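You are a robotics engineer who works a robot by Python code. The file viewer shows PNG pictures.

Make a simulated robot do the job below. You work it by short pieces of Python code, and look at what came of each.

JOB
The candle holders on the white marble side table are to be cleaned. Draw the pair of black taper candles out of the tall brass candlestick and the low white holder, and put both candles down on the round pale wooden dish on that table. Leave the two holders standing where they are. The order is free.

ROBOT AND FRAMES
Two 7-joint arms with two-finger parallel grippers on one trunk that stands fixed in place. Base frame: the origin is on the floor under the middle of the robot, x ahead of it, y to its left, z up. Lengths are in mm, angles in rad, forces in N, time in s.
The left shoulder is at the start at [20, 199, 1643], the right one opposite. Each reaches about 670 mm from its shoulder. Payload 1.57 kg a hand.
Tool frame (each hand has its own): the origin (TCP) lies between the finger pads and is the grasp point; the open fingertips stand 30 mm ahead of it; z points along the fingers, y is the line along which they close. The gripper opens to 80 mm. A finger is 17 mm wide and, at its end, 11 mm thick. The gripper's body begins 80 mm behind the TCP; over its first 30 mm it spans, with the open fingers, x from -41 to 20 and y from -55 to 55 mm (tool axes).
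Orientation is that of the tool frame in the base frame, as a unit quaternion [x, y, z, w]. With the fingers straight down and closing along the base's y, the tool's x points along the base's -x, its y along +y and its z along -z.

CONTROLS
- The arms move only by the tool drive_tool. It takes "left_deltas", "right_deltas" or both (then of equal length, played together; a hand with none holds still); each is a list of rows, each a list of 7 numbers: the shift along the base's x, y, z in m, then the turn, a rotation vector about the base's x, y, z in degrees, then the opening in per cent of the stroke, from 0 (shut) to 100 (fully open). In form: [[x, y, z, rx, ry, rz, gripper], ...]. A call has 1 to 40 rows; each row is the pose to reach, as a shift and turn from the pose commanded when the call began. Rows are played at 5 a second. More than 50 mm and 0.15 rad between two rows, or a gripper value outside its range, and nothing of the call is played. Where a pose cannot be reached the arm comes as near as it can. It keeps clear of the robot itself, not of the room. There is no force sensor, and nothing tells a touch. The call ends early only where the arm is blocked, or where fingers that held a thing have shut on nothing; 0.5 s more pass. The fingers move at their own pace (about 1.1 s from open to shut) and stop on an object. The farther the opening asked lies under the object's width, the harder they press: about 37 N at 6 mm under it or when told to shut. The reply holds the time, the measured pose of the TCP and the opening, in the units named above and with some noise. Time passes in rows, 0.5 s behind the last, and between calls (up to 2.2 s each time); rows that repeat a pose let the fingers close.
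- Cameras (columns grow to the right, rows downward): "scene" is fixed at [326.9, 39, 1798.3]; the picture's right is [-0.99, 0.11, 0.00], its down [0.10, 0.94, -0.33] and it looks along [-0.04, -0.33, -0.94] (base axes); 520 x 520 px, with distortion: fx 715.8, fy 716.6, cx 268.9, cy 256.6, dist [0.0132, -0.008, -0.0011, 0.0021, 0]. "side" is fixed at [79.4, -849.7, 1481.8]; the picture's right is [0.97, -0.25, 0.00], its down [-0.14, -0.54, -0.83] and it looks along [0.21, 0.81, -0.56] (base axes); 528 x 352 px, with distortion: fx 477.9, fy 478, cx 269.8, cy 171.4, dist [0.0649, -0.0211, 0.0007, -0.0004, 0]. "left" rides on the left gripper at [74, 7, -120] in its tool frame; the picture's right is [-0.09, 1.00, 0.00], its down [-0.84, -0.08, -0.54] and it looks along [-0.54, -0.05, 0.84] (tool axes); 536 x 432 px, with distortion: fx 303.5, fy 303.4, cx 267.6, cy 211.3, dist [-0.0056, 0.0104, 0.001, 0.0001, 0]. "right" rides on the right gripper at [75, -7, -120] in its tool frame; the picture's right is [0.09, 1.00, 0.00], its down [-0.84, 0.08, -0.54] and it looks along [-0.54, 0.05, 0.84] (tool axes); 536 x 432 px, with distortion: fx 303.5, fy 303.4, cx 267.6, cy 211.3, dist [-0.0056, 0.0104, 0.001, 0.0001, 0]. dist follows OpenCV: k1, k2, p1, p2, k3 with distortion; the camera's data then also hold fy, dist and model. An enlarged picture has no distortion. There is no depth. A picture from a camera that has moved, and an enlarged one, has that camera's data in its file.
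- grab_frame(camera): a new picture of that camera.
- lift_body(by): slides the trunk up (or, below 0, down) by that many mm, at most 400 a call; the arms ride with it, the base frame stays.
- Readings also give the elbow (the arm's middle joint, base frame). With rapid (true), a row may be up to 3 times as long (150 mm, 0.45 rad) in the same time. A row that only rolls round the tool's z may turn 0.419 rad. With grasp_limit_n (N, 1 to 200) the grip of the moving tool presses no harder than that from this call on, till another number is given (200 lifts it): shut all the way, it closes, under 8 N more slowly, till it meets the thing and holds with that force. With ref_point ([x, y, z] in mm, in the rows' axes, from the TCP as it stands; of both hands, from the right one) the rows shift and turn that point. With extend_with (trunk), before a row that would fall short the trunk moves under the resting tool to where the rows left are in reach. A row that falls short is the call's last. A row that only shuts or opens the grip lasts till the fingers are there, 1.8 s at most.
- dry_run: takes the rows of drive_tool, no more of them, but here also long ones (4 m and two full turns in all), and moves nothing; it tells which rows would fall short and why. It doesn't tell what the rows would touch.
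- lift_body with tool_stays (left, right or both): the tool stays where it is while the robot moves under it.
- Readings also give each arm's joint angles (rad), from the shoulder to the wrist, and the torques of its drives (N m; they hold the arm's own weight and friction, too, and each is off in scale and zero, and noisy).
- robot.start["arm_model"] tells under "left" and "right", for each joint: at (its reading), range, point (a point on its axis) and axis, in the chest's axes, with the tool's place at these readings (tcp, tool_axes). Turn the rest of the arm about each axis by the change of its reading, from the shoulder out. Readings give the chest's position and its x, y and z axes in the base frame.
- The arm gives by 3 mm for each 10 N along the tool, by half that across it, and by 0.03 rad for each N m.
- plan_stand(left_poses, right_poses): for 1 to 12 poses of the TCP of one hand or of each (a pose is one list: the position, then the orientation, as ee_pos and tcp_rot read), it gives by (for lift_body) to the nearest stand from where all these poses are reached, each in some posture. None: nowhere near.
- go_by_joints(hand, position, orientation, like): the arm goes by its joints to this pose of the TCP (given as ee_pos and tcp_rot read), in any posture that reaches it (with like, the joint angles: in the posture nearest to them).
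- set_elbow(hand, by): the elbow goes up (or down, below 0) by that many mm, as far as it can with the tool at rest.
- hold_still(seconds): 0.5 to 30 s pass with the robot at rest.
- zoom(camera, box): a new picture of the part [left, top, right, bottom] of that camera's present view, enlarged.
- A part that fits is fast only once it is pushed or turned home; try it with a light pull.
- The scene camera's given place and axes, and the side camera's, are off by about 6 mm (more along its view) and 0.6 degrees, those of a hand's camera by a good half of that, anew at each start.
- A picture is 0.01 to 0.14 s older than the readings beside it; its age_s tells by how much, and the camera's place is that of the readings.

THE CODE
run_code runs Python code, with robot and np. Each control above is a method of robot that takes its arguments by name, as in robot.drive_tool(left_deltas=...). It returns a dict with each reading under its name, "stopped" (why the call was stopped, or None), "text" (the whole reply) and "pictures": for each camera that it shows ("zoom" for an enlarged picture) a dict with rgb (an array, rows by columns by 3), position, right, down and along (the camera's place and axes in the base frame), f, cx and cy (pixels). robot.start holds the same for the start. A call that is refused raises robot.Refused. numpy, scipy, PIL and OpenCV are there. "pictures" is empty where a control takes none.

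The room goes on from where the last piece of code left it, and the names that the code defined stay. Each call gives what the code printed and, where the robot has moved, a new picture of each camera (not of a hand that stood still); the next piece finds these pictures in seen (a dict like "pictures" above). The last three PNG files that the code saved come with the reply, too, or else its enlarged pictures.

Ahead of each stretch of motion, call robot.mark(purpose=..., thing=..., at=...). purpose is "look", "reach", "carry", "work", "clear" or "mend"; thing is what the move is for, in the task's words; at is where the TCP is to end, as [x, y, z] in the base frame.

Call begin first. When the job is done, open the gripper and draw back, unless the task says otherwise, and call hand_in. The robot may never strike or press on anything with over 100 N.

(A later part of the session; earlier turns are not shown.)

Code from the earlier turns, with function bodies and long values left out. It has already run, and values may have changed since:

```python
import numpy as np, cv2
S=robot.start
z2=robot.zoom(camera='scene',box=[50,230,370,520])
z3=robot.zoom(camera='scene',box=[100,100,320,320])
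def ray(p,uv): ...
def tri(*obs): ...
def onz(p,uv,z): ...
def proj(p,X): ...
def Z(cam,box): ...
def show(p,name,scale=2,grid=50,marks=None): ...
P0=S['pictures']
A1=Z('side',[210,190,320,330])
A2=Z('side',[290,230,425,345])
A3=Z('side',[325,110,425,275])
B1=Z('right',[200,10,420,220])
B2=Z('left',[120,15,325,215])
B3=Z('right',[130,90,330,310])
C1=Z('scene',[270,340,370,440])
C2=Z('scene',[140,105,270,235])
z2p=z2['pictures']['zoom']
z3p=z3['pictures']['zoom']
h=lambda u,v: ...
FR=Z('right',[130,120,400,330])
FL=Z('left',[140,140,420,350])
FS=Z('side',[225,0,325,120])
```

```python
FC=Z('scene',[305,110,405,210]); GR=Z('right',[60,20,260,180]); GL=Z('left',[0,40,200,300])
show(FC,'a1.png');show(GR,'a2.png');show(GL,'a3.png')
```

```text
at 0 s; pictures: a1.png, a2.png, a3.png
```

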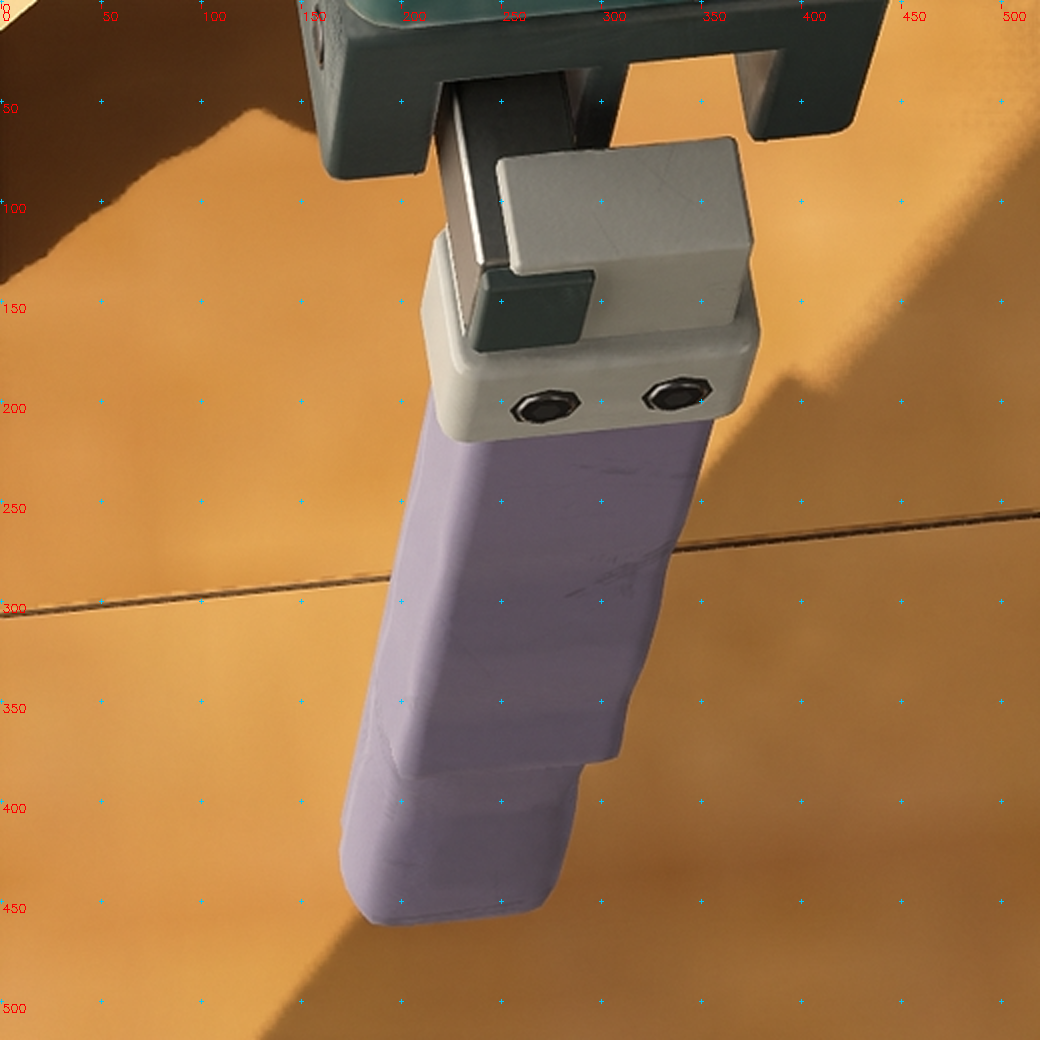

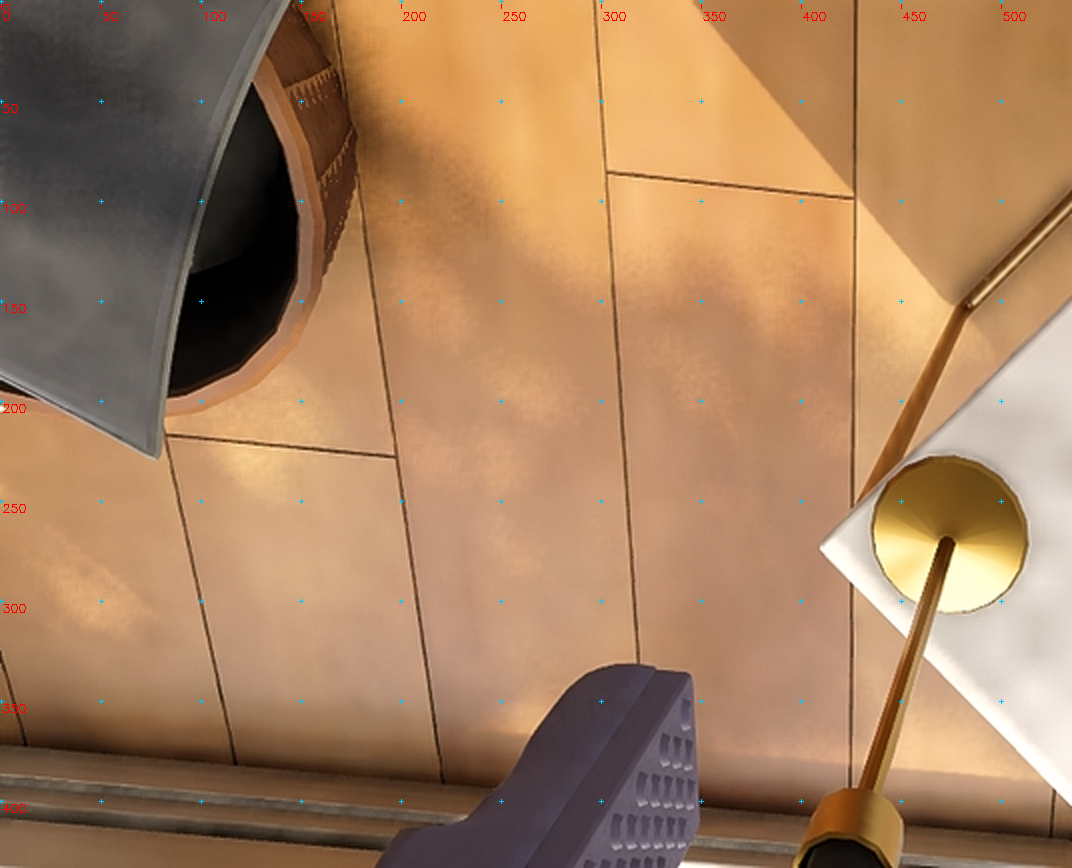

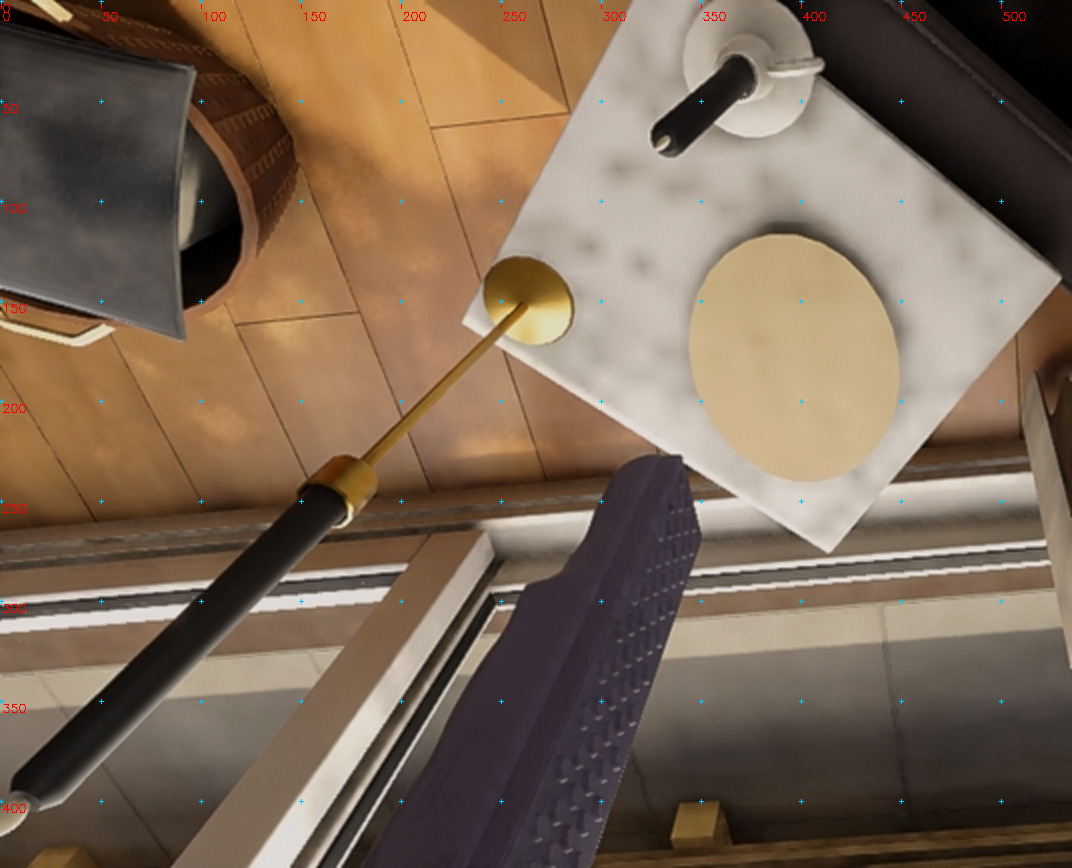

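```python
from scipy.spatial.transform import Rotation as Ro
from scipy.optimize import least_squares
AM=S['arm_model']
T0={s:(np.array(AM[s]['tcp'])+[0,0,1643.1],Ro.from_matrix(np.array(AM[s]['tool_axes']).T).as_matrix()) for s in('left','right')}
def camR(p): return Ro.from_matrix(np.array([p['right'],p['down'],p['along']]).T).as_matrix()
# nominal mounts
MT={'left':(np.array([74.,7,-120]),T0['left'][1].T@camR(P0['left'])),'right':(np.array([75.,-7,-120]),T0['right'][1].T@camR(P0['right']))}
CAMS=['scene','side','left','right']
def fix(p,cam,off,T=None):
    q=dict(p)
    if cam in MT:
        t,R=T if T is not None else T0[cam]
        pos=t+R@MT[cam][0];Rc=R@MT[cam][1]
    else:
        pos=np.array(P0[cam]['position']);Rc=camR(P0[cam])
    pos=pos+Rc@off[:3];Rc=Rc@Ro.from_rotvec(np.radians(off[3:])).as_matrix()
    q.update(position=pos,right=Rc[:,0],down=Rc[:,1],along=Rc[:,2]);return q
OB={
'C1':[('right',B1,h(568,37)),('left',B2,h(405,43)),('side',A1,h(340,695)),('scene',C1,h(902,253))],
'C2':[('right',B1,h(136,459)),('left',B2,h(146,526)),('scene',z3p,(246,369))],
'C3':[('right',B1,h(510,837)),('left',B2,h(625,826)),('side',A2,h(883,268)),('scene',z2p,(27,349))],
'C4':[('right',B1,h(913,551)),('left',B2,h(925,467)),('side',A1,h(700,213))],
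'ttip':[('right',B3,h(341,833)),('side',A3,h(593,47)),('scene',C2,h(253,115))],
'ttop':[('right',B3,h(358,771)),('side',A3,h(584,99)),('scene',C2,h(271,192)),('left',GL,h(20,803))],
'tsock':[('right',B3,h(486,364)),('side',A3,h(506,582)),('scene',C2,h(441,848)),('left',GL,h(326,505))],
'tbase':[('right',GR,h(950,534)),('left',B2,h(233,499)),('scene',z3p,(271,440))],
'ltop':[('right',B1,h(778,326)),('left',B2,h(408,293)),('side',A1,h(471,76)),('scene',C1,h(616,256))],
'lsock':[('right',B1,h(655,228)),('left',B2,h(502,208)),('side',A1,h(478,482)),('scene',C1,h(503,541))],
'F1':[('right',GR,h(607,172)),('left',GL,h(431,127)),('scene',z3p,(343,327))],
'F2':[('right',GR,h(396,457)),('left',GL,h(358,312)),('scene',C2,h(138,625))],
'F3':[('right',GR,h(167,434)),('left',GL,h(237,324)),('scene',C2,h(110,155))],
'cush':[('right',GR,h(158,458)),('left',GL,h(185,340)),('scene',C2,h(229,82))],
}
names=list(OB)
X0=np.array([tri(*[(p,uv) for c,p,uv in OB[n]])[0] for n in names])
FING=[('right',FR,(1,-1),h(233,115)),('right',FR,(-1,-1),h(240,229)),('right',FR,(1,1),h(846,172)),('right',FR,(-1,1),h(820,279)),
('left',FL,(1,-1),h(222,171)),('left',FL,(-1,-1),h(247,268)),('left',FL,(1,1),h(794,118)),('left',FL,(-1,1),h(788,224))]
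EXTRA=[]
def unpack(x):
    return {c:x[6*i:6*i+6] for i,c in enumerate(CAMS)},x[24:27],dict(zip(names,x[27:].reshape(-1,3)))
def res(x,verbose=False):
    off,fg,X=unpack(x);r=[]
    for c in CAMS:
        s=(np.array([4,4,6,.4,.4,.4]) if c in('scene','side') else np.array([2.2,2.2,3,.25,.25,.25]))
        r+=list(off[c]/s)
    r+=list((fg-[8.5,40,30])/[1,.7,1.])
    for n in names:
        for o in OB[n]:
            c,p,uv=o[:3];T=o[3] if len(o)>3 else None
            e=(proj(fix(p,c,off[c],T),X[n])[0]-uv)/p['f']/(0.0008 if c in('scene','side') else (0.0015 if T is None else 0.003))
            if verbose:print(n,c,e.round(1))
            r+=list(e)
    for c,p,(sx,sy),uv in FING:
        t,R=T0[c];e=(proj(fix(p,c,off[c]),t+R@(fg*[sx,sy,1]))[0]-uv)/1.5
        if verbose:print('fing',c,e.round(1))
        r+=list(e)
    t,R=T0['right']
    for c,p,pt,uv,s in [('side',FS,[0,fg[1],fg[2]],h(454,476),2),('scene',FC,[0,fg[1]+7,fg[2]-1],h(458,918),9)]:
        e=(proj(fix(p,c,off[c]),t+R@np.array(pt))[0]-uv)/s
        if verbose:print('tip',c,e.round(1))
        r+=list(e)
    zs=np.array([X[k][2] for k in('C1','C2','C3','C4')]);r+=list((zs-zs.mean())/0.7)
    r+=[X[k][2]/2 for k in('F1','F2','F3')]
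    r+=list((X['tsock']-X['tbase'])[:2]/0.7)
    return np.array(r)
sol=least_squares(res,np.r_[np.zeros(24),8.5,40,30,X0.ravel()])
OFF,FG,XP=unpack(sol.x);res(sol.x,True)
cov=np.linalg.inv(sol.jac.T@sol.jac);sd=np.sqrt(np.diag(cov))[27:].reshape(-1,3)
for c in CAMS:print(c,OFF[c].round(2))
print(FG,sol.cost)
for n,s in zip(names,sd):print(n,XP[n].round(1),s.round(1))
```

```text
C1 right [0.8 0.7]
C1 left [-0.8  0. ]
C1 side [-0.6  0.7]
C1 scene [-0.4  0.3]
C2 right [1.2 1.1]
C2 left [0.9 0.7]
C2 scene [ 1.6 -2.1]
C3 right [-1.  -0.6]
C3 left [-0.5 -0.2]
C3 side [ 0.3 -0.6]
C3 scene [0.1 0.7]
C4 right [0.5 0.4]
C4 left [-0.   0.3]
C4 side [-0.3  0.9]
ttip right [-0.5  0.4]
ttip side [-0.5  0.2]
ttip scene [-0.1  0.6]
ttop right [0.  0.2]
ttop side [0.1 0.2]
ttop scene [ 0.4 -0. ]
ttop left [0.1 0.1]
tsock right [ 0.6 -0. ]
tsock side [ 0.4 -0. ]
tsock scene [-0.   0.5]
tsock left [-1.1 -0.6]
tbase right [-0.3  0.2]
tbase left [ 0.4 -0.1]
tbase scene [-0.5 -0.1]
ltop right [-1.1 -1.1]
ltop left [ 0.7 -0.3]
ltop side [ 0.6 -1.1]
ltop scene [-0.4  0.1]
lsock right [-0.8 -0.4]
lsock left [ 0.7 -0.2]
lsock side [ 0.2 -0.5]
lsock scene [-0.1 -0.1]
F1 right [ 0.1 -0.4]
F1 left [-0.2  0.2]
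F1 scene [-0.3  0.2]
F2 right [-0.2 -0.3]
F2 left [ 0.6 -0.2]
F2 scene [-0.2 -0.3]
F3 right [0.  0.1]
F3 left [-0.7  0.1]
F3 scene [-0.1  0.6]
cush right [-0.1  0. ]
cush left [0.1 0.1]
cush scene [0.1 0.1]
fing right [0.6 0.2]
fing right [0.2 0.2]
fing right [ 0.2 -0.4]
fing right [-0.1  0.1]
fing left [-0.1 -0.1]
fing left [-0.3  0.3]
fing left [-0.2  0.3]
fing left [ 0.2 -0.6]
tip side [-0.1  0.1]
tip scene [-0.6 -1.7]
scene [ 0.16  0.32 11.21 -0.25 -0.14 -0.22]
side [-0.35 -0.43  0.71 -0.07 -0.03 -0.11]
left [-2.62 -2.8  -3.52  0.1  -0.11  0.21]
right [ 1.8   5.49  1.98 -0.41 -0.2  -0.2 ]
[ 8.32424737 40.94032807 30.19526124] 29.26638040096716
C1 [ 162.  -165.3  615.8] [1.3 1.2 2.3]
C2 [ 395.7 -381.1  615.3] [1.5 1.5 2.4]
C3 [ 637.8 -120.3  615.6] [1.9 1.5 2.4]
C4 [405.8  95.4 615.7] [1.6 1.7 2.4]
ttip [ 384.6 -324.5 1174.4] [0.9 0.6 1.2]
ttop [ 384.5 -324.8 1155.6] [0.8 0.6 1.2]
tsock [ 384.4 -324.   945.3] [1.  0.8 1.5]
tbase [ 384.1 -323.9  613.1] [1.2 1.1 3.2]
ltop [ 236.5 -119.1  904.5] [0.8 0.7 1.6]
lsock [ 235.5 -118.5  679.6] [1.2 1.1 2.3]
F1 [ 3.227e+02 -6.352e+02  1.000e-01] [2.6 2.8 2. ]
F2 [ 5.471e+02 -8.221e+02  2.000e-01] [3.  3.3 2. ]
F3 [ 5.4730e+02 -1.0037e+03 -1.0000e-01] [3.1 3.7 2. ]
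cush [ 471.9 -839.4  318.9] [3.  5.4 7.9]
at 0 s; pictures: none, as the robot has not moved
```

```python
def F(p,c,T=None): return fix(p,c,OFF[c],T)
D1=Z('scene',[105,335,260,490])
def dish_edge(p,seed,thr):
    rgb=p['rgb'].astype(float);m=((rgb[...,0]-rgb[...,2])>thr)&(rgb[...,1]>140)
    m=cv2.morphologyEx(m.astype(np.uint8),cv2.MORPH_OPEN,np.ones((3,3)))
    n,l=cv2.connectedComponents(m);mm=np.isin(l,[l[s[1],s[0]] for s in seed]).astype(np.uint8)
    cs=cv2.findContours(mm,cv2.RETR_EXTERNAL,cv2.CHAIN_APPROX_NONE)[0]
    pts=np.vstack([c[:,0] for c in cs]);hull=cv2.convexHull(pts)
    return np.array([q for q in pts if cv2.pointPolygonTest(hull,(float(q[0]),float(q[1])),True)<0.8],float)
E=[('scene',D1,dish_edge(D1,[(260,260)],52)),('side',A2,dish_edge(A2,[(200,170),(320,170)],50)),('left',B2,dish_edge(B2,[(290,290)],40)),('right',B3,dish_edge(B3,[(430,120)],45))]
for z in(616,622,628,634,640):
    print(z)
    for c,p,e in E:
        W=np.array([onz(F(p,c),uv,z)[:2] for uv in e[::3]],np.float32)
        el=cv2.fitEllipse(W);print('  ',c,np.round(el[0],1),np.round(el[1],1),round(el[2]))
def width(p,c,a,b,X):
    q=F(p,c);o,d1=ray(q,a);_,d2=ray(q,b);return np.arccos(d1@d2)*np.linalg.norm(np.array(X)-o)
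print('tall w top',width(A3,'side',h(555,115),h(608,121),[384.5,-324.8,1145]),'bottom',width(A3,'side',h(482,556),h(539,564),[384.5,-324,955]))
print('low w top',width(A1,'side',h(450,95),h(494,94),[236,-119,893]),'bottom',width(A1,'side',h(455,470),h(502,469),[236,-119,688]))
print('cup bottom',tri((F(A3,'side'),h(497,640)),(F(C2,'scene'),h(464,920))))
D2=Z('side',[300,270,390,330])
show(D1,'a1.png',marks=E[0][2][::8]);show(A2,'a2.png',marks=E[1][2][::8]);show(D2,'a3.png')
```

```text
616
   scene [ 454.1 -122.8] [169.  211.1] 91
   side [ 458.4 -109.6] [169.2 210.9] 90
   left [ 457.8 -123.1] [168.9 210.5] 91
   right [ 458.1 -118.7] [170.2 211.3] 91
622
   scene [ 453.5 -122. ] [168.1 210. ] 91
   side [ 455.7 -114.7] [168.1 209.4] 90
   left [ 455.6 -122.2] [167.6 208.9] 91
   right [ 455.7 -119.9] [168.8 209.6] 91
628
   scene [ 452.8 -121.2] [167.2 208.9] 91
   side [ 453.1 -119.8] [166.9 208. ] 90
   left [ 453.3 -121.2] [166.3 207.3] 91
   right [ 453.3 -121.1] [167.5 207.9] 91
634
   scene [ 452.2 -120.4] [166.4 207.8] 91
   side [ 450.5 -124.9] [165.7 206.5] 90
   left [ 451.1 -120.3] [165.  205.7] 91
   right [ 450.9 -122.3] [166.1 206.1] 91
640
   scene [ 451.5 -119.6] [165.5 206.7] 91
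   side [ 447.8 -130.1] [164.5 205. ] 90
   left [ 448.8 -119.3] [163.7 204.1] 91
   right [ 448.5 -123.4] [164.7 204.4] 91
tall w top 16.950595335534388 bottom 21.23078775352005
low w top 17.085309350447417 bottom 20.441711803588774
cup bottom (array([ 383.8, -324.2,  915.3]), [0.2, 0.2])
at 0 s; pictures: a1.png, a2.png, a3.png
```

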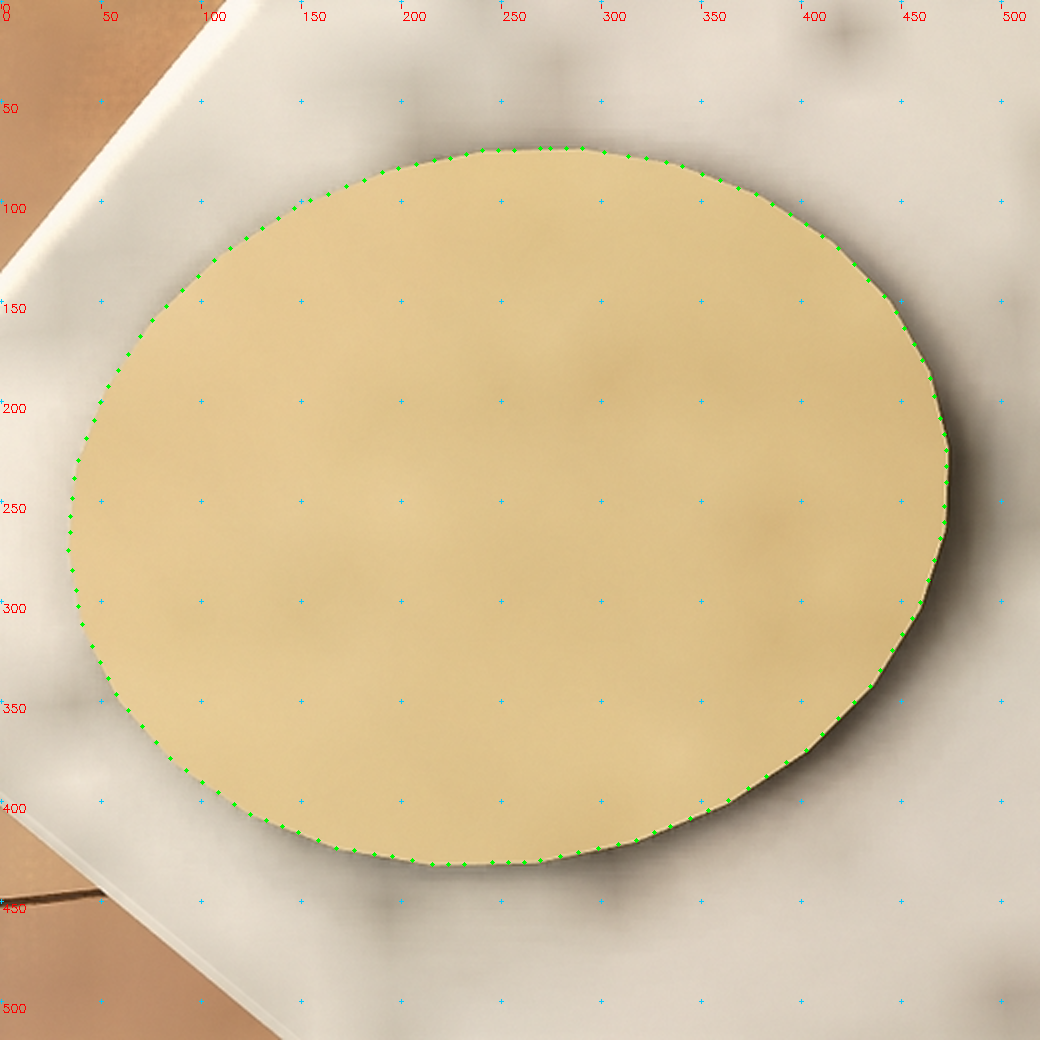

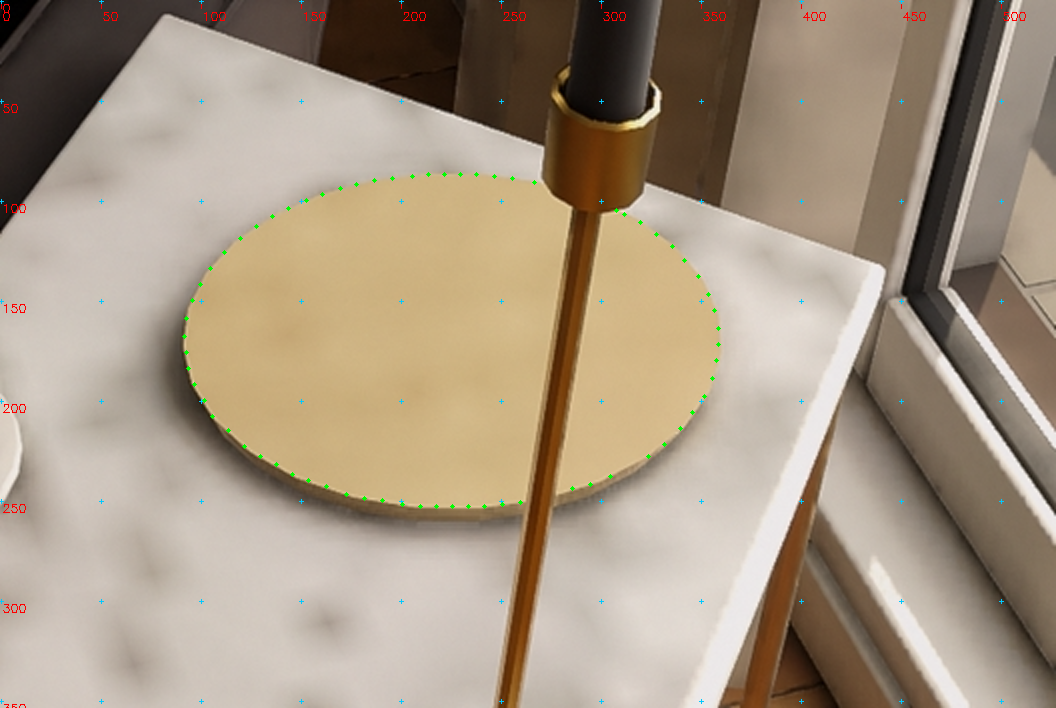

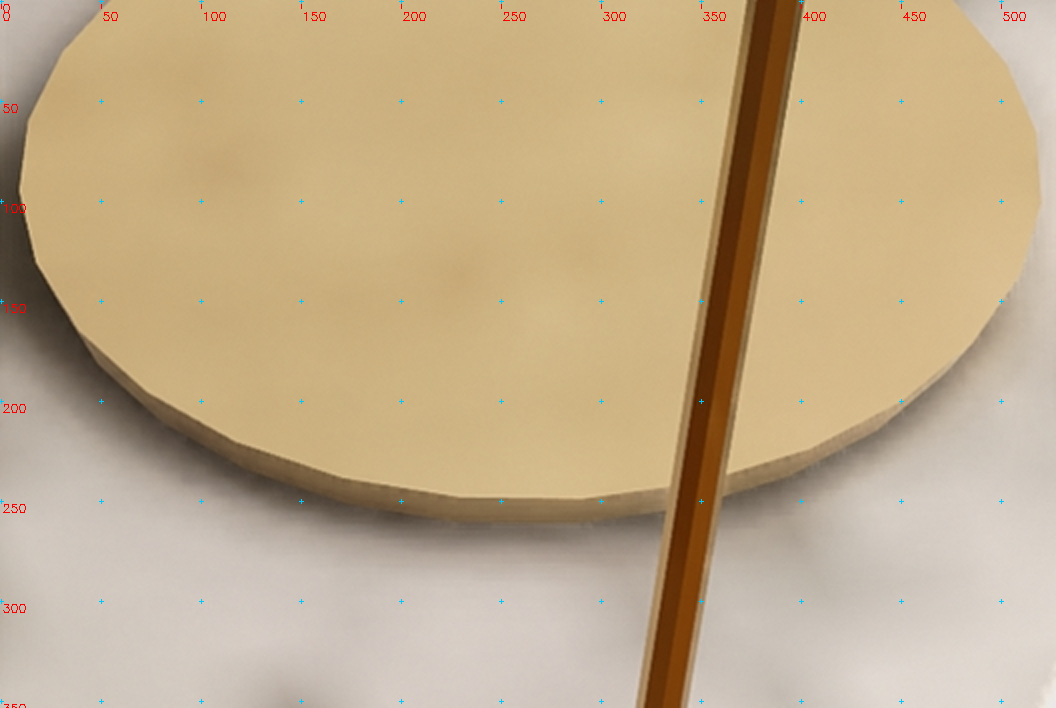

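```python
def Rg(yaw,pitch,roll=0):
    # fingers along heading yaw, pitched down by pitch; camera under the hand at roll 0
    y,p=np.radians([yaw,pitch]);z=np.array([np.cos(y)*np.cos(p),np.sin(y)*np.cos(p),-np.sin(p)]);yy=np.array([-np.sin(y),np.cos(y),0])
    return Ro.from_matrix(np.array([np.cross(yy,z),yy,z]).T)*Ro.from_euler('z',roll,degrees=True)
def fk(s,q,all=False):
    m=AM[s];R=np.eye(3);t=np.zeros(3);pts=[];ax=[]
    for i in range(7):
        p=np.array(m['point'][i]);a=np.array(m['axis'][i]);a=a/np.linalg.norm(a)
        pts.append(R@p+t);ax.append(R@a)
        Ri=Ro.from_rotvec(a*(q[i]-m['at'][i])).as_matrix()
        t=t+R@(p-Ri@p);R=R@Ri
    P=R@np.array(m['tcp'])+t;Rt=R@T0[s][1]
    return (P,Rt,np.array(pts),np.array(ax)) if all else (P,Rt)
def ik(s,P,R,q0,chest,it=60):
    q=np.array(q0,float);lo,hi=np.array(AM[s]['range']).T;P=np.array(P)-[0,0,chest]
    for k in range(it):
        p,Rt,pts,ax=fk(s,q,True)
        e=np.r_[(P-p)/200,Ro.from_matrix(R.as_matrix()@Rt.T).as_rotvec()]
        if np.linalg.norm(e)<1e-4:break
        J=np.vstack([np.cross(ax,p-pts).T/200,ax.T])
        dq=J.T@np.linalg.solve(J@J.T+1e-3*np.eye(6),e)
        blk=((q<=lo+1e-6)&(dq<0))|((q>=hi-1e-6)&(dq>0))
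        if blk.any():
            J[:,blk]=0;dq=J.T@np.linalg.solve(J@J.T+1e-3*np.eye(6),e)
        q=np.clip(q+dq*min(1,0.3/np.abs(dq).max()),lo,hi)
    return q,np.linalg.norm(e),pts[3]+[0,0,chest]
def zc(phi,depth=8.5):
    p=np.radians(abs(phi));return 30+8.5*np.tan(p)-depth/np.cos(p)
def tcp_for(pt,R,z): return np.array(pt,float)-R.apply([0,0,z])
pose=lambda P,R:[float(v) for v in np.r_[P,R.as_quat()]]
for s in('left','right'):
    q=np.array(AM[s]['at']);
    for e in(0.035,0.2,0.35,0.6,2.51):
        q[3]=e;pts=fk(s,q,True)[2];print(s,e,np.linalg.norm(pts[5]-pts[1]).round())
for phi in(40,45,50):
  for yaw in(-10,-20,-30):
    R=Rg(yaw,90-phi,180);P=tcp_for([460,-97,639],R,zc(phi))
    print('L place',phi,yaw,robot.plan_stand(left_poses=[pose(P,R)])['text'])
for phi in(0,-10,-20):
    R=Rg(-15,90+phi);P=tcp_for([440,-145,639],R,zc(phi))
    print('R place',phi,robot.plan_stand(right_poses=[pose(P,R)])['text'])
```

```text
left 0.035 461.0
left 0.2 463.0
left 0.35 462.0
left 0.6 455.0
left 2.51 193.0
right 0.035 461.0
right 0.2 463.0
right 0.35 462.0
right 0.6 455.0
right 2.51 193.0
L place 40 -10 by: -800.0
L place 40 -20 by: -800.0
L place 40 -30 by: -800.0
L place 45 -10 by: -800.0
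L place 45 -20 by: -800.0
L place 45 -30 by: -800.0
L place 50 -10 by: -800.0
L place 50 -20 by: -800.0
L place 50 -30 by: -800.0
R place 0 by: -800.0
R place -10 by: -800.0
R place -20 by: -700.0
at 0 s; pictures: scene, side
```

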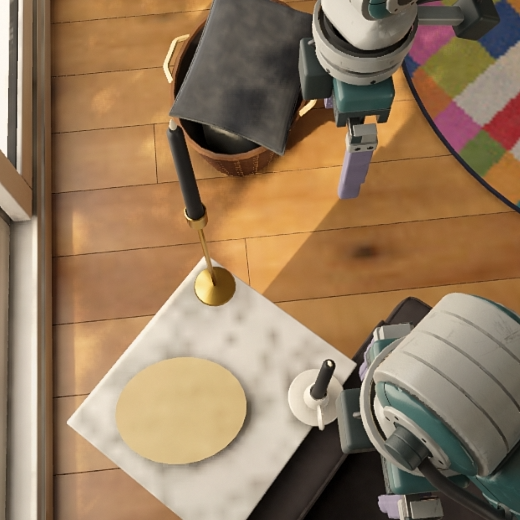

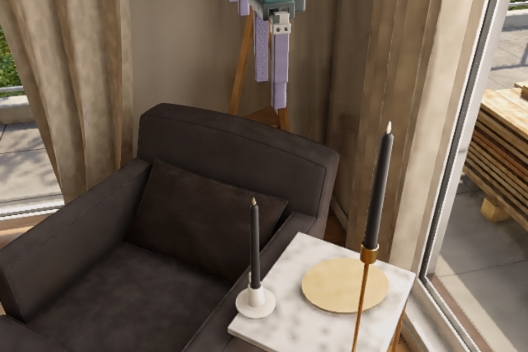

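```python
CMD={s:(T0[s][0].copy(),Ro.from_matrix(T0[s][1])) for s in T0}
def row(s,P,R,g):
    P0_,R0=CMD[s]
    return [float(v) for v in np.r_[(np.array(P)-P0_)/1000,(R*R0.inv()).as_rotvec(degrees=True),g/0.8]]
for chest in(1100,1060,1020):
    dz=np.array([0,0,1643.1-chest])
    Rl=Rg(-60,45);Pl=tcp_for([236,-119,775],Rl,zc(45))
    R=Rg(-22,45,180);P=tcp_for([460,-97,639],R,zc(45))
    print(chest,'wrist dist',np.linalg.norm(P-R.apply([0,0,210])-[20,199,chest]))
    for sg in(1,-1):
        rows=[row('left',Pl+[0,0,380],Rl,50),row('left',np.array([330,-100,730])+dz,Rg(-40,45,90*sg),50),row('left',P+dz,R,50)]
        r=robot.dry_run(left_deltas=rows);print(chest,sg,r['text'])
print(r.keys())
```

```text
1100 wrist dist 471.13479775109727
1100 1 left hand would fall short: row 1, 2, 3 (row 1: the arm would meet the robot's body; short by 134.0 mm and 1.152 rad; the last pose is in reach with the trunk moved by -100.0 mm; with extend_with the robot looks for a place from which the rows are in reach)
1100 -1 left hand would fall short: row 1, 2, 3 (row 1: the arm would meet the robot's body; short by 134.0 mm and 1.152 rad; the last pose is in reach with the trunk moved by -100.0 mm; with extend_with the robot looks for a place from which the rows are in reach)
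1060 wrist dist 447.28657532051625
1060 1 left hand would fall short: row 1, 2, 3 (row 1: the arm would meet the robot's body; short by 134.0 mm and 1.152 rad; another posture of the arm reaches the last pose; with extend_with the robot looks for a place from which the rows are in reach)
1060 -1 left hand would fall short: row 1, 2, 3 (row 1: the arm would meet the robot's body; short by 134.0 mm and 1.152 rad; another posture of the arm reaches the last pose; with extend_with the robot looks for a place from which the rows are in reach)
1020 wrist dist 425.86683748789886
1020 1 left hand would fall short: row 1, 2, 3 (row 1: the arm would meet the robot's body; short by 134.0 mm and 1.152 rad; another posture of the arm reaches the last pose; with extend_with the robot looks for a place from which the rows are in reach)
1020 -1 left hand would fall short: row 1, 2, 3 (row 1: the arm would meet the robot's body; short by 134.0 mm and 1.152 rad; another posture of the arm reaches the last pose; with extend_with the robot looks for a place from which the rows are in reach)
dict_keys(['stopped', 'text', 'left hand would fall short', 'pictures'])
at 0 s; pictures: scene, side
```

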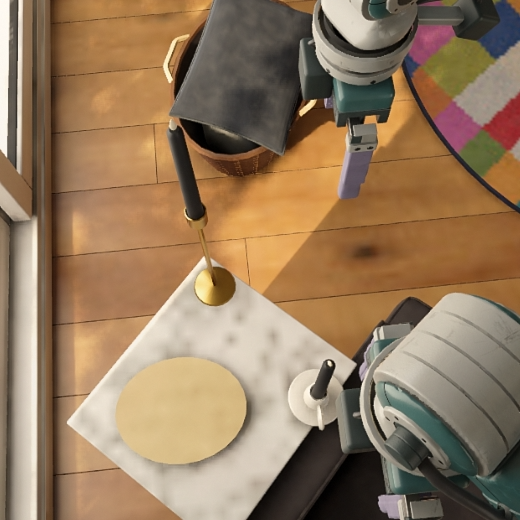

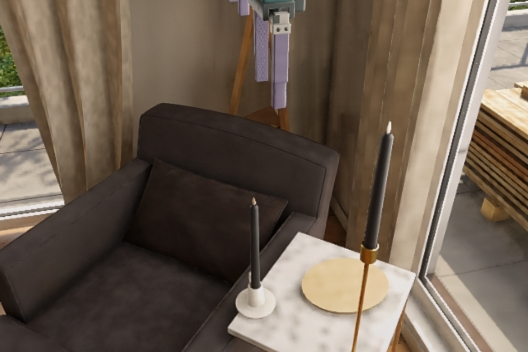

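```python
import time
t0=time.time()
def short(t): return t.split(';')[0][-70:]+(';'+t.split(';')[1] if ';' in t else '')
for chest in(1263,1160,1060):
  dz=np.array([0,0,1643.1-chest])
  for phi in(45,30):
    for yaw in(-60,-80,-100):
        Rl=Rg(yaw,phi);Pl=tcp_for([236,-119,775],Rl,zc(phi))
        r=robot.dry_run(left_deltas=[row('left',Pl+dz-Rl.apply([0,0,50]),Rl,50),row('left',Pl+dz,Rl,50)]);print('L',chest,phi,yaw,short(r['text']))
print(time.time()-t0)
```

```text
L 1263 45 -60 would fall short: row 1, 2 (row 1: the arm would meet the robot's body; short by 104.0 mm and 1.274 rad
L 1263 45 -80 would fall short: row 1, 2 (row 1: the arm would meet the robot's body; short by 94.0 mm and 1.518 rad
L 1263 45 -100 every row is in reach
L 1263 30 -60 would fall short: row 1, 2 (row 1: the arm would meet the robot's body; short by 112.0 mm and 1.431 rad
L 1263 30 -80 would fall short: row 1, 2 (row 1: the arm would meet the robot's body; short by 101.0 mm and 1.641 rad
L 1263 30 -100 every row is in reach
L 1160 45 -60 would fall short: row 1, 2 (row 1: the arm would meet the robot's body; short by 82.0 mm and 1.274 rad
L 1160 45 -80 would fall short: row 1, 2 (row 1: the arm would meet the robot's body; short by 68.0 mm and 1.484 rad
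L 1160 45 -100 would fall short: row 1, 2 (row 1: the arm would meet the robot's body; short by 64.0 mm and 1.71 rad
L 1160 30 -60 would fall short: row 1, 2 (row 1: the arm would meet the robot's body; short by 72.0 mm and 1.449 rad
L 1160 30 -80 would fall short: row 1, 2 (row 1: the arm would meet the robot's body; short by 57.0 mm and 1.676 rad
L 1160 30 -100 would fall short: row 1, 2 (row 1: the arm would meet the robot's body; short by 54.0 mm and 1.902 rad
L 1060 45 -60 would fall short: row 1, 2 (row 1: the arm would meet the robot's body; short by 151.0 mm and 1.292 rad
L 1060 45 -80 would fall short: row 1, 2 (row 1: the arm would meet the robot's body; short by 145.0 mm and 1.553 rad
L 1060 45 -100 would fall short: row 1, 2 (row 1: the arm would meet the robot's body; short by 135.0 mm and 1.745 rad
L 1060 30 -60 would fall short: row 1, 2 (row 1: the arm would meet the robot's body; short by 134.0 mm and 1.449 rad
L 1060 30 -80 would fall short: row 1, 2 (row 1: the arm would meet the robot's body; short by 126.0 mm and 1.676 rad
L 1060 30 -100 would fall short: row 1, 2 (row 1: the arm would meet the robot's body; short by 119.0 mm and 1.85 rad
4.143792390823364
at 0 s; pictures: scene, side
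```

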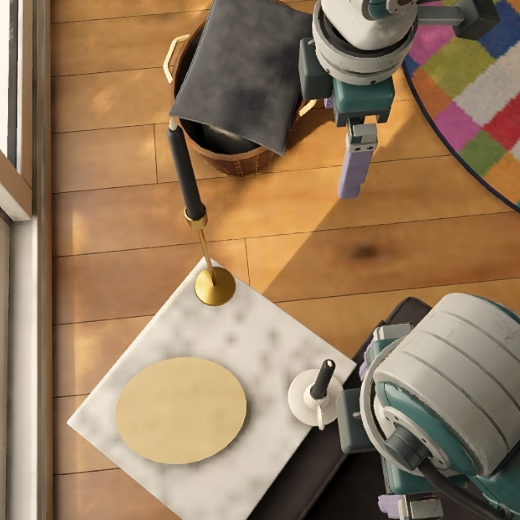

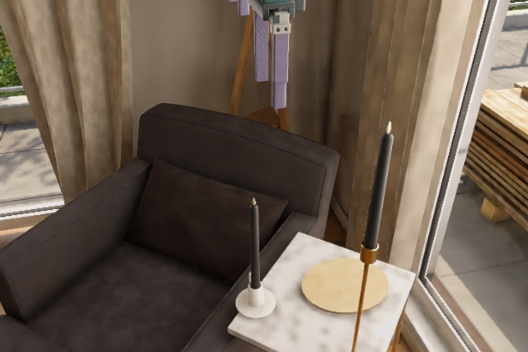

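```python
from scipy.spatial.transform import Slerp
def sim(s,W,q0,chest,n=8):
    q=np.array(q0);P,Rm=fk(s,q);P=P+[0,0,chest];R=Ro.from_matrix(Rm)
    for P1,R1 in W:
        sl=Slerp([0,1],Ro.concatenate([R,R1]))
        for a in np.linspace(0,1,n+1)[1:]:
            q,e,el=ik(s,P+(P1-P)*a,sl(a),q,chest)
        print('  q',q.round(2),'err',round(e,3),'elbow',(el-[0,0,chest]).round());P,R=P1,R1
    return q
up=lambda z:np.array([0,0,z],float)
for yg,yp in((70,15),(60,10),(80,20)):
    Rl=Rg(yg,45);Pl=tcp_for([236,-119,775],Rl,zc(45))
    Rp=Rg(yp,45,180);Pp=tcp_for([455,-97,639],Rp,zc(45))
    Rt=Rg(-15,-28,180);Pt=tcp_for([384,-324,1030],Rt,zc(28))
    Rq=Rg(yp,62,180);Pq=tcp_for([447,-146,639],Rq,zc(28))
    W=[(Pl+up(400)-Rl.apply([0,0,55]),Rl),(Pl+up(400),Rl),(Pl+up(460),Rl),(Pp+up(530),Rp),(Pp+up(505),Rp),
       (np.array([400,-160,820+505.]),Rg(5,15,180)),(Pt+up(505)-[55,-15,0],Rt),(Pt+up(505),Rt),(Pt+up(555),Rt),(np.array([430,-170,980+505.]),Rg(10,-5,180)),(Pq+up(560),Rq),(Pq+up(505),Rq)]
    print(yg,yp,robot.dry_run(right_deltas=[row('right',P,R,50) for P,R in W])['text'])
    sim('right',W,AM['right']['at'],1643.1)
```

```text
70 15 right hand would fall short: row 7, 8, 9, 10, 11, 12 (row 7: the arm would meet the robot's body; short by 103.0 mm and 2.356 rad; another posture of the arm reaches the last pose; with extend_with the robot looks for a place from which the rows are in reach)
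  q [-0.32  1.   -0.46  1.84  1.6  -0.6  -1.31] err 0.0 elbow [  -1. -394. -139.]
  q [-0.17  0.79 -0.59  1.66  1.46 -0.62 -1.29] err 0.0 elbow [  12. -359. -180.]
  q [-0.22  0.96 -0.52  1.97  1.34 -0.65 -0.98] err 0.0 elbow [  10. -388. -149.]
  q [ 0.56  0.38 -1.25  1.14 -0.05 -0.54 -2.03] err 0.0 elbow [ 150. -265. -192.]
  q [ 0.54  0.29 -1.22  0.94 -0.14 -0.42 -1.98] err 0.0 elbow [ 149. -244. -198.]
  q [ 0.05  0.65 -0.84  1.85 -0.91 -0.74 -1.58] err 0.0 elbow [  48. -329. -200.]
  q [-0.44  1.04 -0.49  2.23 -1.65 -1.34 -1.07] err 0.0 elbow [ -15. -399. -129.]
  q [-0.22  0.98 -0.48  2.06 -1.56 -1.18 -1.03] err 0.0 elbow [  12. -391. -145.]
  q [-0.25  1.09 -0.37  2.25 -1.37 -1.17 -1.17] err 0.0 elbow [  15. -407. -121.]
  q [ 0.17  0.84 -0.72  2.13 -0.93 -0.7  -1.54] err 0.0 elbow [  69. -365. -167.]
  q [ 0.78  0.54 -1.3   1.29  0.65 -0.83 -2.48] err 0.0 elbow [ 178. -300. -150.]
  q [ 0.73  0.38 -1.33  0.94  0.67 -0.61 -2.57] err 0.0 elbow [ 179. -265. -169.]
60 10 right hand would fall short: row 7, 8, 9, 10, 11, 12 (row 7: the arm would meet the robot's body; short by 103.0 mm and 2.356 rad; another posture of the arm reaches the last pose; with extend_with the robot looks for a place from which the rows are in reach)
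  q [-0.31  1.12 -0.67  1.95  1.36 -0.27 -0.91] err 0.0 elbow [   3. -407. -119.]
  q [-0.18  0.87 -0.74  1.75  1.25 -0.36 -0.92] err 0.0 elbow [   9. -371. -168.]
  q [-0.3   0.99 -0.56  2.06  1.02 -0.49 -0.59] err 0.0 elbow [  -1. -391. -143.]
  q [ 0.61  0.36 -1.35  1.14 -0.11 -0.64 -1.82] err 0.0 elbow [ 157. -259. -188.]
  q [ 0.58  0.27 -1.33  0.94 -0.21 -0.52 -1.76] err 0.0 elbow [ 155. -238. -195.]
  q [ 0.25  0.76 -1.12  1.85 -0.89 -0.9  -1.42] err 0.0 elbow [  79. -346. -181.]
  q [-0.08  1.22 -0.95  2.23 -1.55 -1.59 -1.07] err 0.0 elbow [  27. -416. -103.]
  q [ 0.07  1.15 -0.89  2.06 -1.44 -1.42 -1.01] err 0.0 elbow [  45. -409. -114.]
  q [ 0.1   1.29 -0.82  2.25 -1.29 -1.41 -1.11] err 0.0 elbow [  46. -423.  -83.]
  q [ 0.36  0.95 -0.97  2.13 -0.95 -0.84 -1.39] err 0.0 elbow [  90. -380. -142.]
  q [ 0.83  0.53 -1.39  1.3   0.61 -0.85 -2.29] err 0.0 elbow [ 185. -297. -145.]
  q [ 0.76  0.37 -1.42  0.95  0.61 -0.63 -2.36] err 0.0 elbow [ 183. -262. -165.]
80 20 right hand would fall short: row 7, 8, 9, 10, 11, 12 (row 7: the arm would meet the robot's body; short by 103.0 mm and 2.356 rad; another posture of the arm reaches the last pose; with extend_with the robot looks for a place from which the rows are in reach)
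  q [-0.19  0.91 -0.41  1.72  1.63 -0.88 -1.48] err 0.0 elbow [  14. -381. -157.]
  q [-0.09  0.73 -0.53  1.56  1.51 -0.85 -1.49] err 0.0 elbow [  26. -348. -189.]
  q [-0.14  0.89 -0.48  1.87  1.47 -0.87 -1.23] err 0.0 elbow [  21. -377. -162.]
  q [ 0.53  0.4  -1.16  1.13  0.07 -0.46 -2.27] err 0.0 elbow [ 145. -269. -193.]
  q [ 0.52  0.3  -1.15  0.93  0.01 -0.33 -2.25] err 0.0 elbow [ 146. -248. -199.]
  q [-0.14  0.46 -0.53  1.85 -0.87 -0.53 -1.87] err 0.0 elbow [  12. -292. -222.]
  q [-0.63  0.55 -0.05  2.23 -1.95 -0.81 -0.93] err 0.0 elbow [ -80. -323. -181.]
  q [-0.38  0.55 -0.06  2.06 -1.86 -0.71 -0.94] err 0.0 elbow [ -32. -322. -200.]
  q [-0.37  0.5   0.07  2.25 -1.58 -0.54 -1.25] err 0.0 elbow [ -31. -316. -204.]
  q [-0.01  0.64 -0.45  2.13 -0.81 -0.51 -1.83] err 0.0 elbow [  42. -333. -199.]
  q [ 0.73  0.54 -1.21  1.28  0.7  -0.82 -2.67] err 0.0 elbow [ 173. -301. -155.]
  q [ 0.7   0.38 -1.24  0.92  0.75 -0.6  -2.8 ] err 0.0 elbow [ 175. -266. -172.]
at 0 s; pictures: scene, side
```

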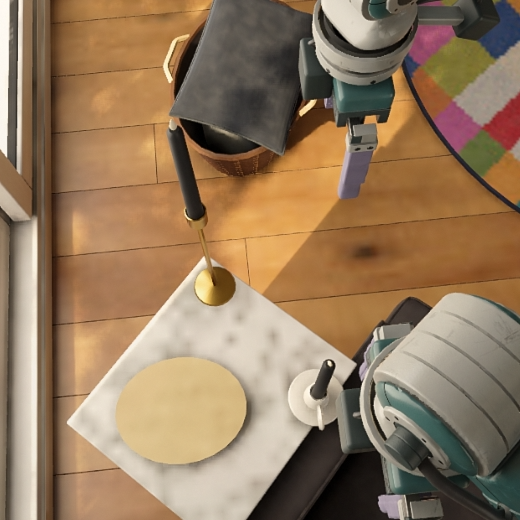

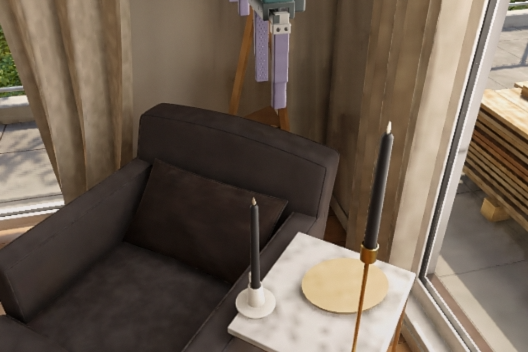

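```python
def rows_of(s,W):
    out=[];prev=np.zeros(3)
    for w in W:
        r=np.array(row(s,w[0],w[1],w[2] if len(w)>2 else 50));v=r[3:6];a=np.linalg.norm(v)
        if a>1e-6:
            v2=v/a*(a-360)
            if np.linalg.norm(v2-prev)<np.linalg.norm(v-prev):r[3:6]=v2
        prev=r[3:6].copy();out.append([float(x) for x in r])
    return out
for yg,yp,yt,ph in((70,15,-15,28),(70,15,0,28),(70,10,-5,30),(70,10,10,30)):
    Rl=Rg(yg,45);Pl=tcp_for([236,-119,775],Rl,zc(45))
    Rp=Rg(yp,45,180);Pp=tcp_for([455,-97,639],Rp,zc(45))
    Rt=Rg(yt,-ph,180);Pt=tcp_for([384,-324,1030],Rt,zc(ph));hd=np.array([np.cos(np.radians(yt)),np.sin(np.radians(yt)),0])
    Rq=Rg(yp,90-ph,180);Pq=tcp_for([447,-146,639],Rq,zc(ph))
    W=[(Pl+up(400)-Rl.apply([0,0,55]),Rl),(Pl+up(400),Rl),(Pl+up(460),Rl),(Pp+up(530),Rp),(Pp+up(505),Rp),
       (np.array([370,-170,850+505.]),Rg(5,5,180)),(Pt+up(505)-60*hd,Rt),(Pt+up(505),Rt),(Pt+up(555),Rt),(np.array([430,-170,980+505.]),Rg(10,-5,180)),(Pq+up(560),Rq),(Pq+up(505),Rq)]
    print(yg,yp,yt,robot.dry_run(right_deltas=rows_of('right',W))['text'])
```

```text
70 15 -15 every row is in reach
70 15 0 every row is in reach
70 10 -5 every row is in reach
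70 10 10 every row is in reach
at 0 s; pictures: scene, side
```

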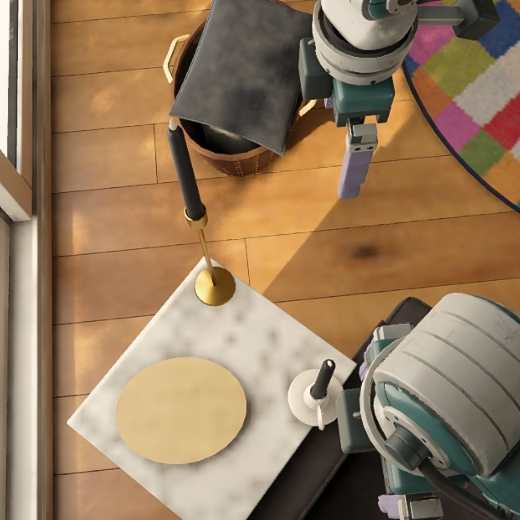

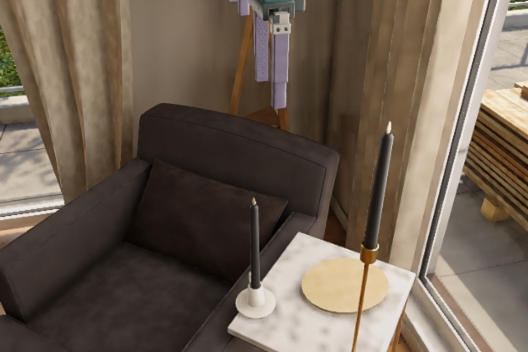

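```python
robot.mark(purpose='reach',thing='black taper candle in the low white holder',at=[231,-261,836])
r=robot.lift_body(by=-400);print(r['text'])
```

```text
t: 5.3
left_ee_pos: [241.3, -1.0, 882.6]
left_tcp_rot: [0.0, 1.0, 0.0, -0.001]
left_gripper_width: 80.1
left_joint angles: [0.286, -0.093, -0.815, 1.754, 0.161, -2.012, 0.88]
left_joint torques: [4.59, -2.64, 0.55, 2.6, 0.05, 0.09, -0.03]
left_elbow: [104.4, 158.6, 1021.9]
right_ee_pos: [231.1, -261.3, 836.4]
right_tcp_rot: [-0.001, 1.0, 0.0, 0.0]
right_gripper_width: 79.9
right_joint angles: [-0.086, 0.735, -0.311, 1.991, 0.656, -1.611, 0.501]
right_joint torques: [3.13, 3.31, 2.2, 2.51, -0.07, 0.03, -0.03]
right_elbow: [30.2, -353.0, 1060.4]
trunk travel left (down, up): [-618.0, 622.0]
chest position: [0.5, 0.5, 1244.0]
chest axes: [[1.0, 0.0, 0.0], [0.0, 1.0, 0.0], [0.0, 0.0, 1.0]]
at 5 s; pictures: scene, right, left, side
```

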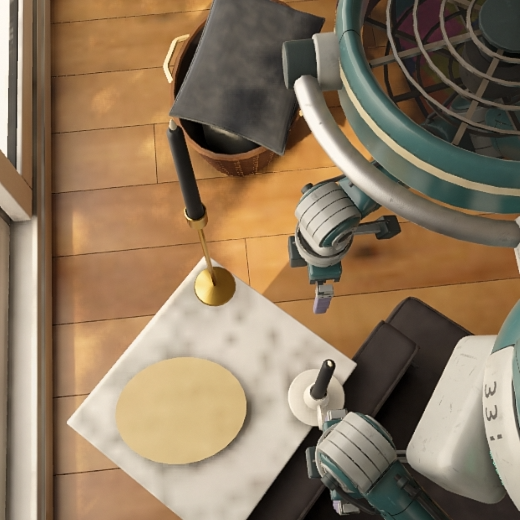

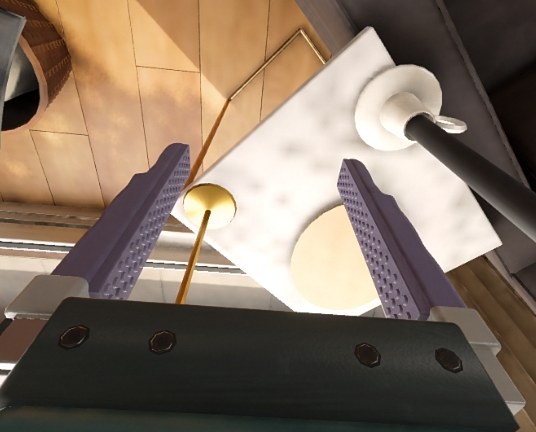

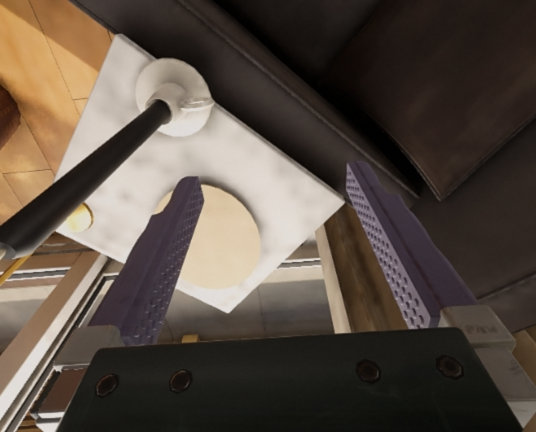

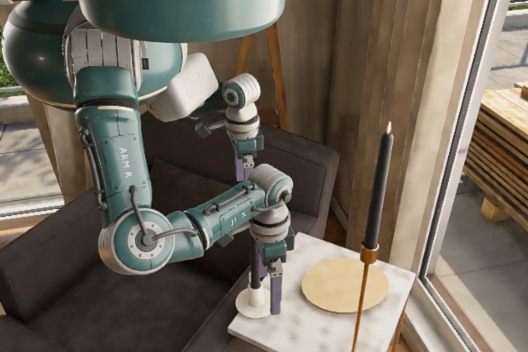

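```python
P1=dict(seen)
R1a=Z('right',[330,10,510,160]);R1b=Z('right',[20,40,260,240]);L1=Z('left',[70,20,360,320])
show(R1a,'a1.png');show(R1b,'a2.png');show(L1,'a3.png')
def readavg(n=6):
    rs=[robot.grab_frame(camera='side') for i in range(n)];return rs
rs=readavg(2);print(rs[0].keys(),rs[0]['text'])
print('box',tri((F(P1['scene'],'scene'),(415,455)),(F(P1['side'],'side'),(215,85))))
for z in(1350,1400,1450):print(z,onz(F(P1['scene'],'scene'),(283,62),z),onz(F(P1['scene'],'scene'),(510,25),z))
for z in(1300,1330,1360):print(z,onz(F(P1['side'],'side'),(190,42),z),onz(F(P1['side'],'side'),(283,8),z))
```

```text
dict_keys(['stopped', 'text', 'taken', 'pictures']) taken
box (array([ 191.1,    6.7, 1108.3]), [1.2, 1.2])
1350 [ 286.1 -259.3 1350. ] [ 119.5 -272.7 1350. ]
1400 [ 290.7 -225.6 1400. ] [ 143.2 -237.5 1400. ]
1450 [ 295.3 -191.9 1450. ] [ 166.8 -202.2 1450. ]
1300 [ 125.8 -307.3 1300. ] [ 266.5 -197.9 1300. ]
1330 [ 118.1 -396.7 1330. ] [ 235.6 -305.4 1330. ]
1360 [ 110.4 -486.1 1360. ] [ 204.7 -412.8 1360. ]
at 5 s; pictures: a1.png, a2.png, a3.png
```

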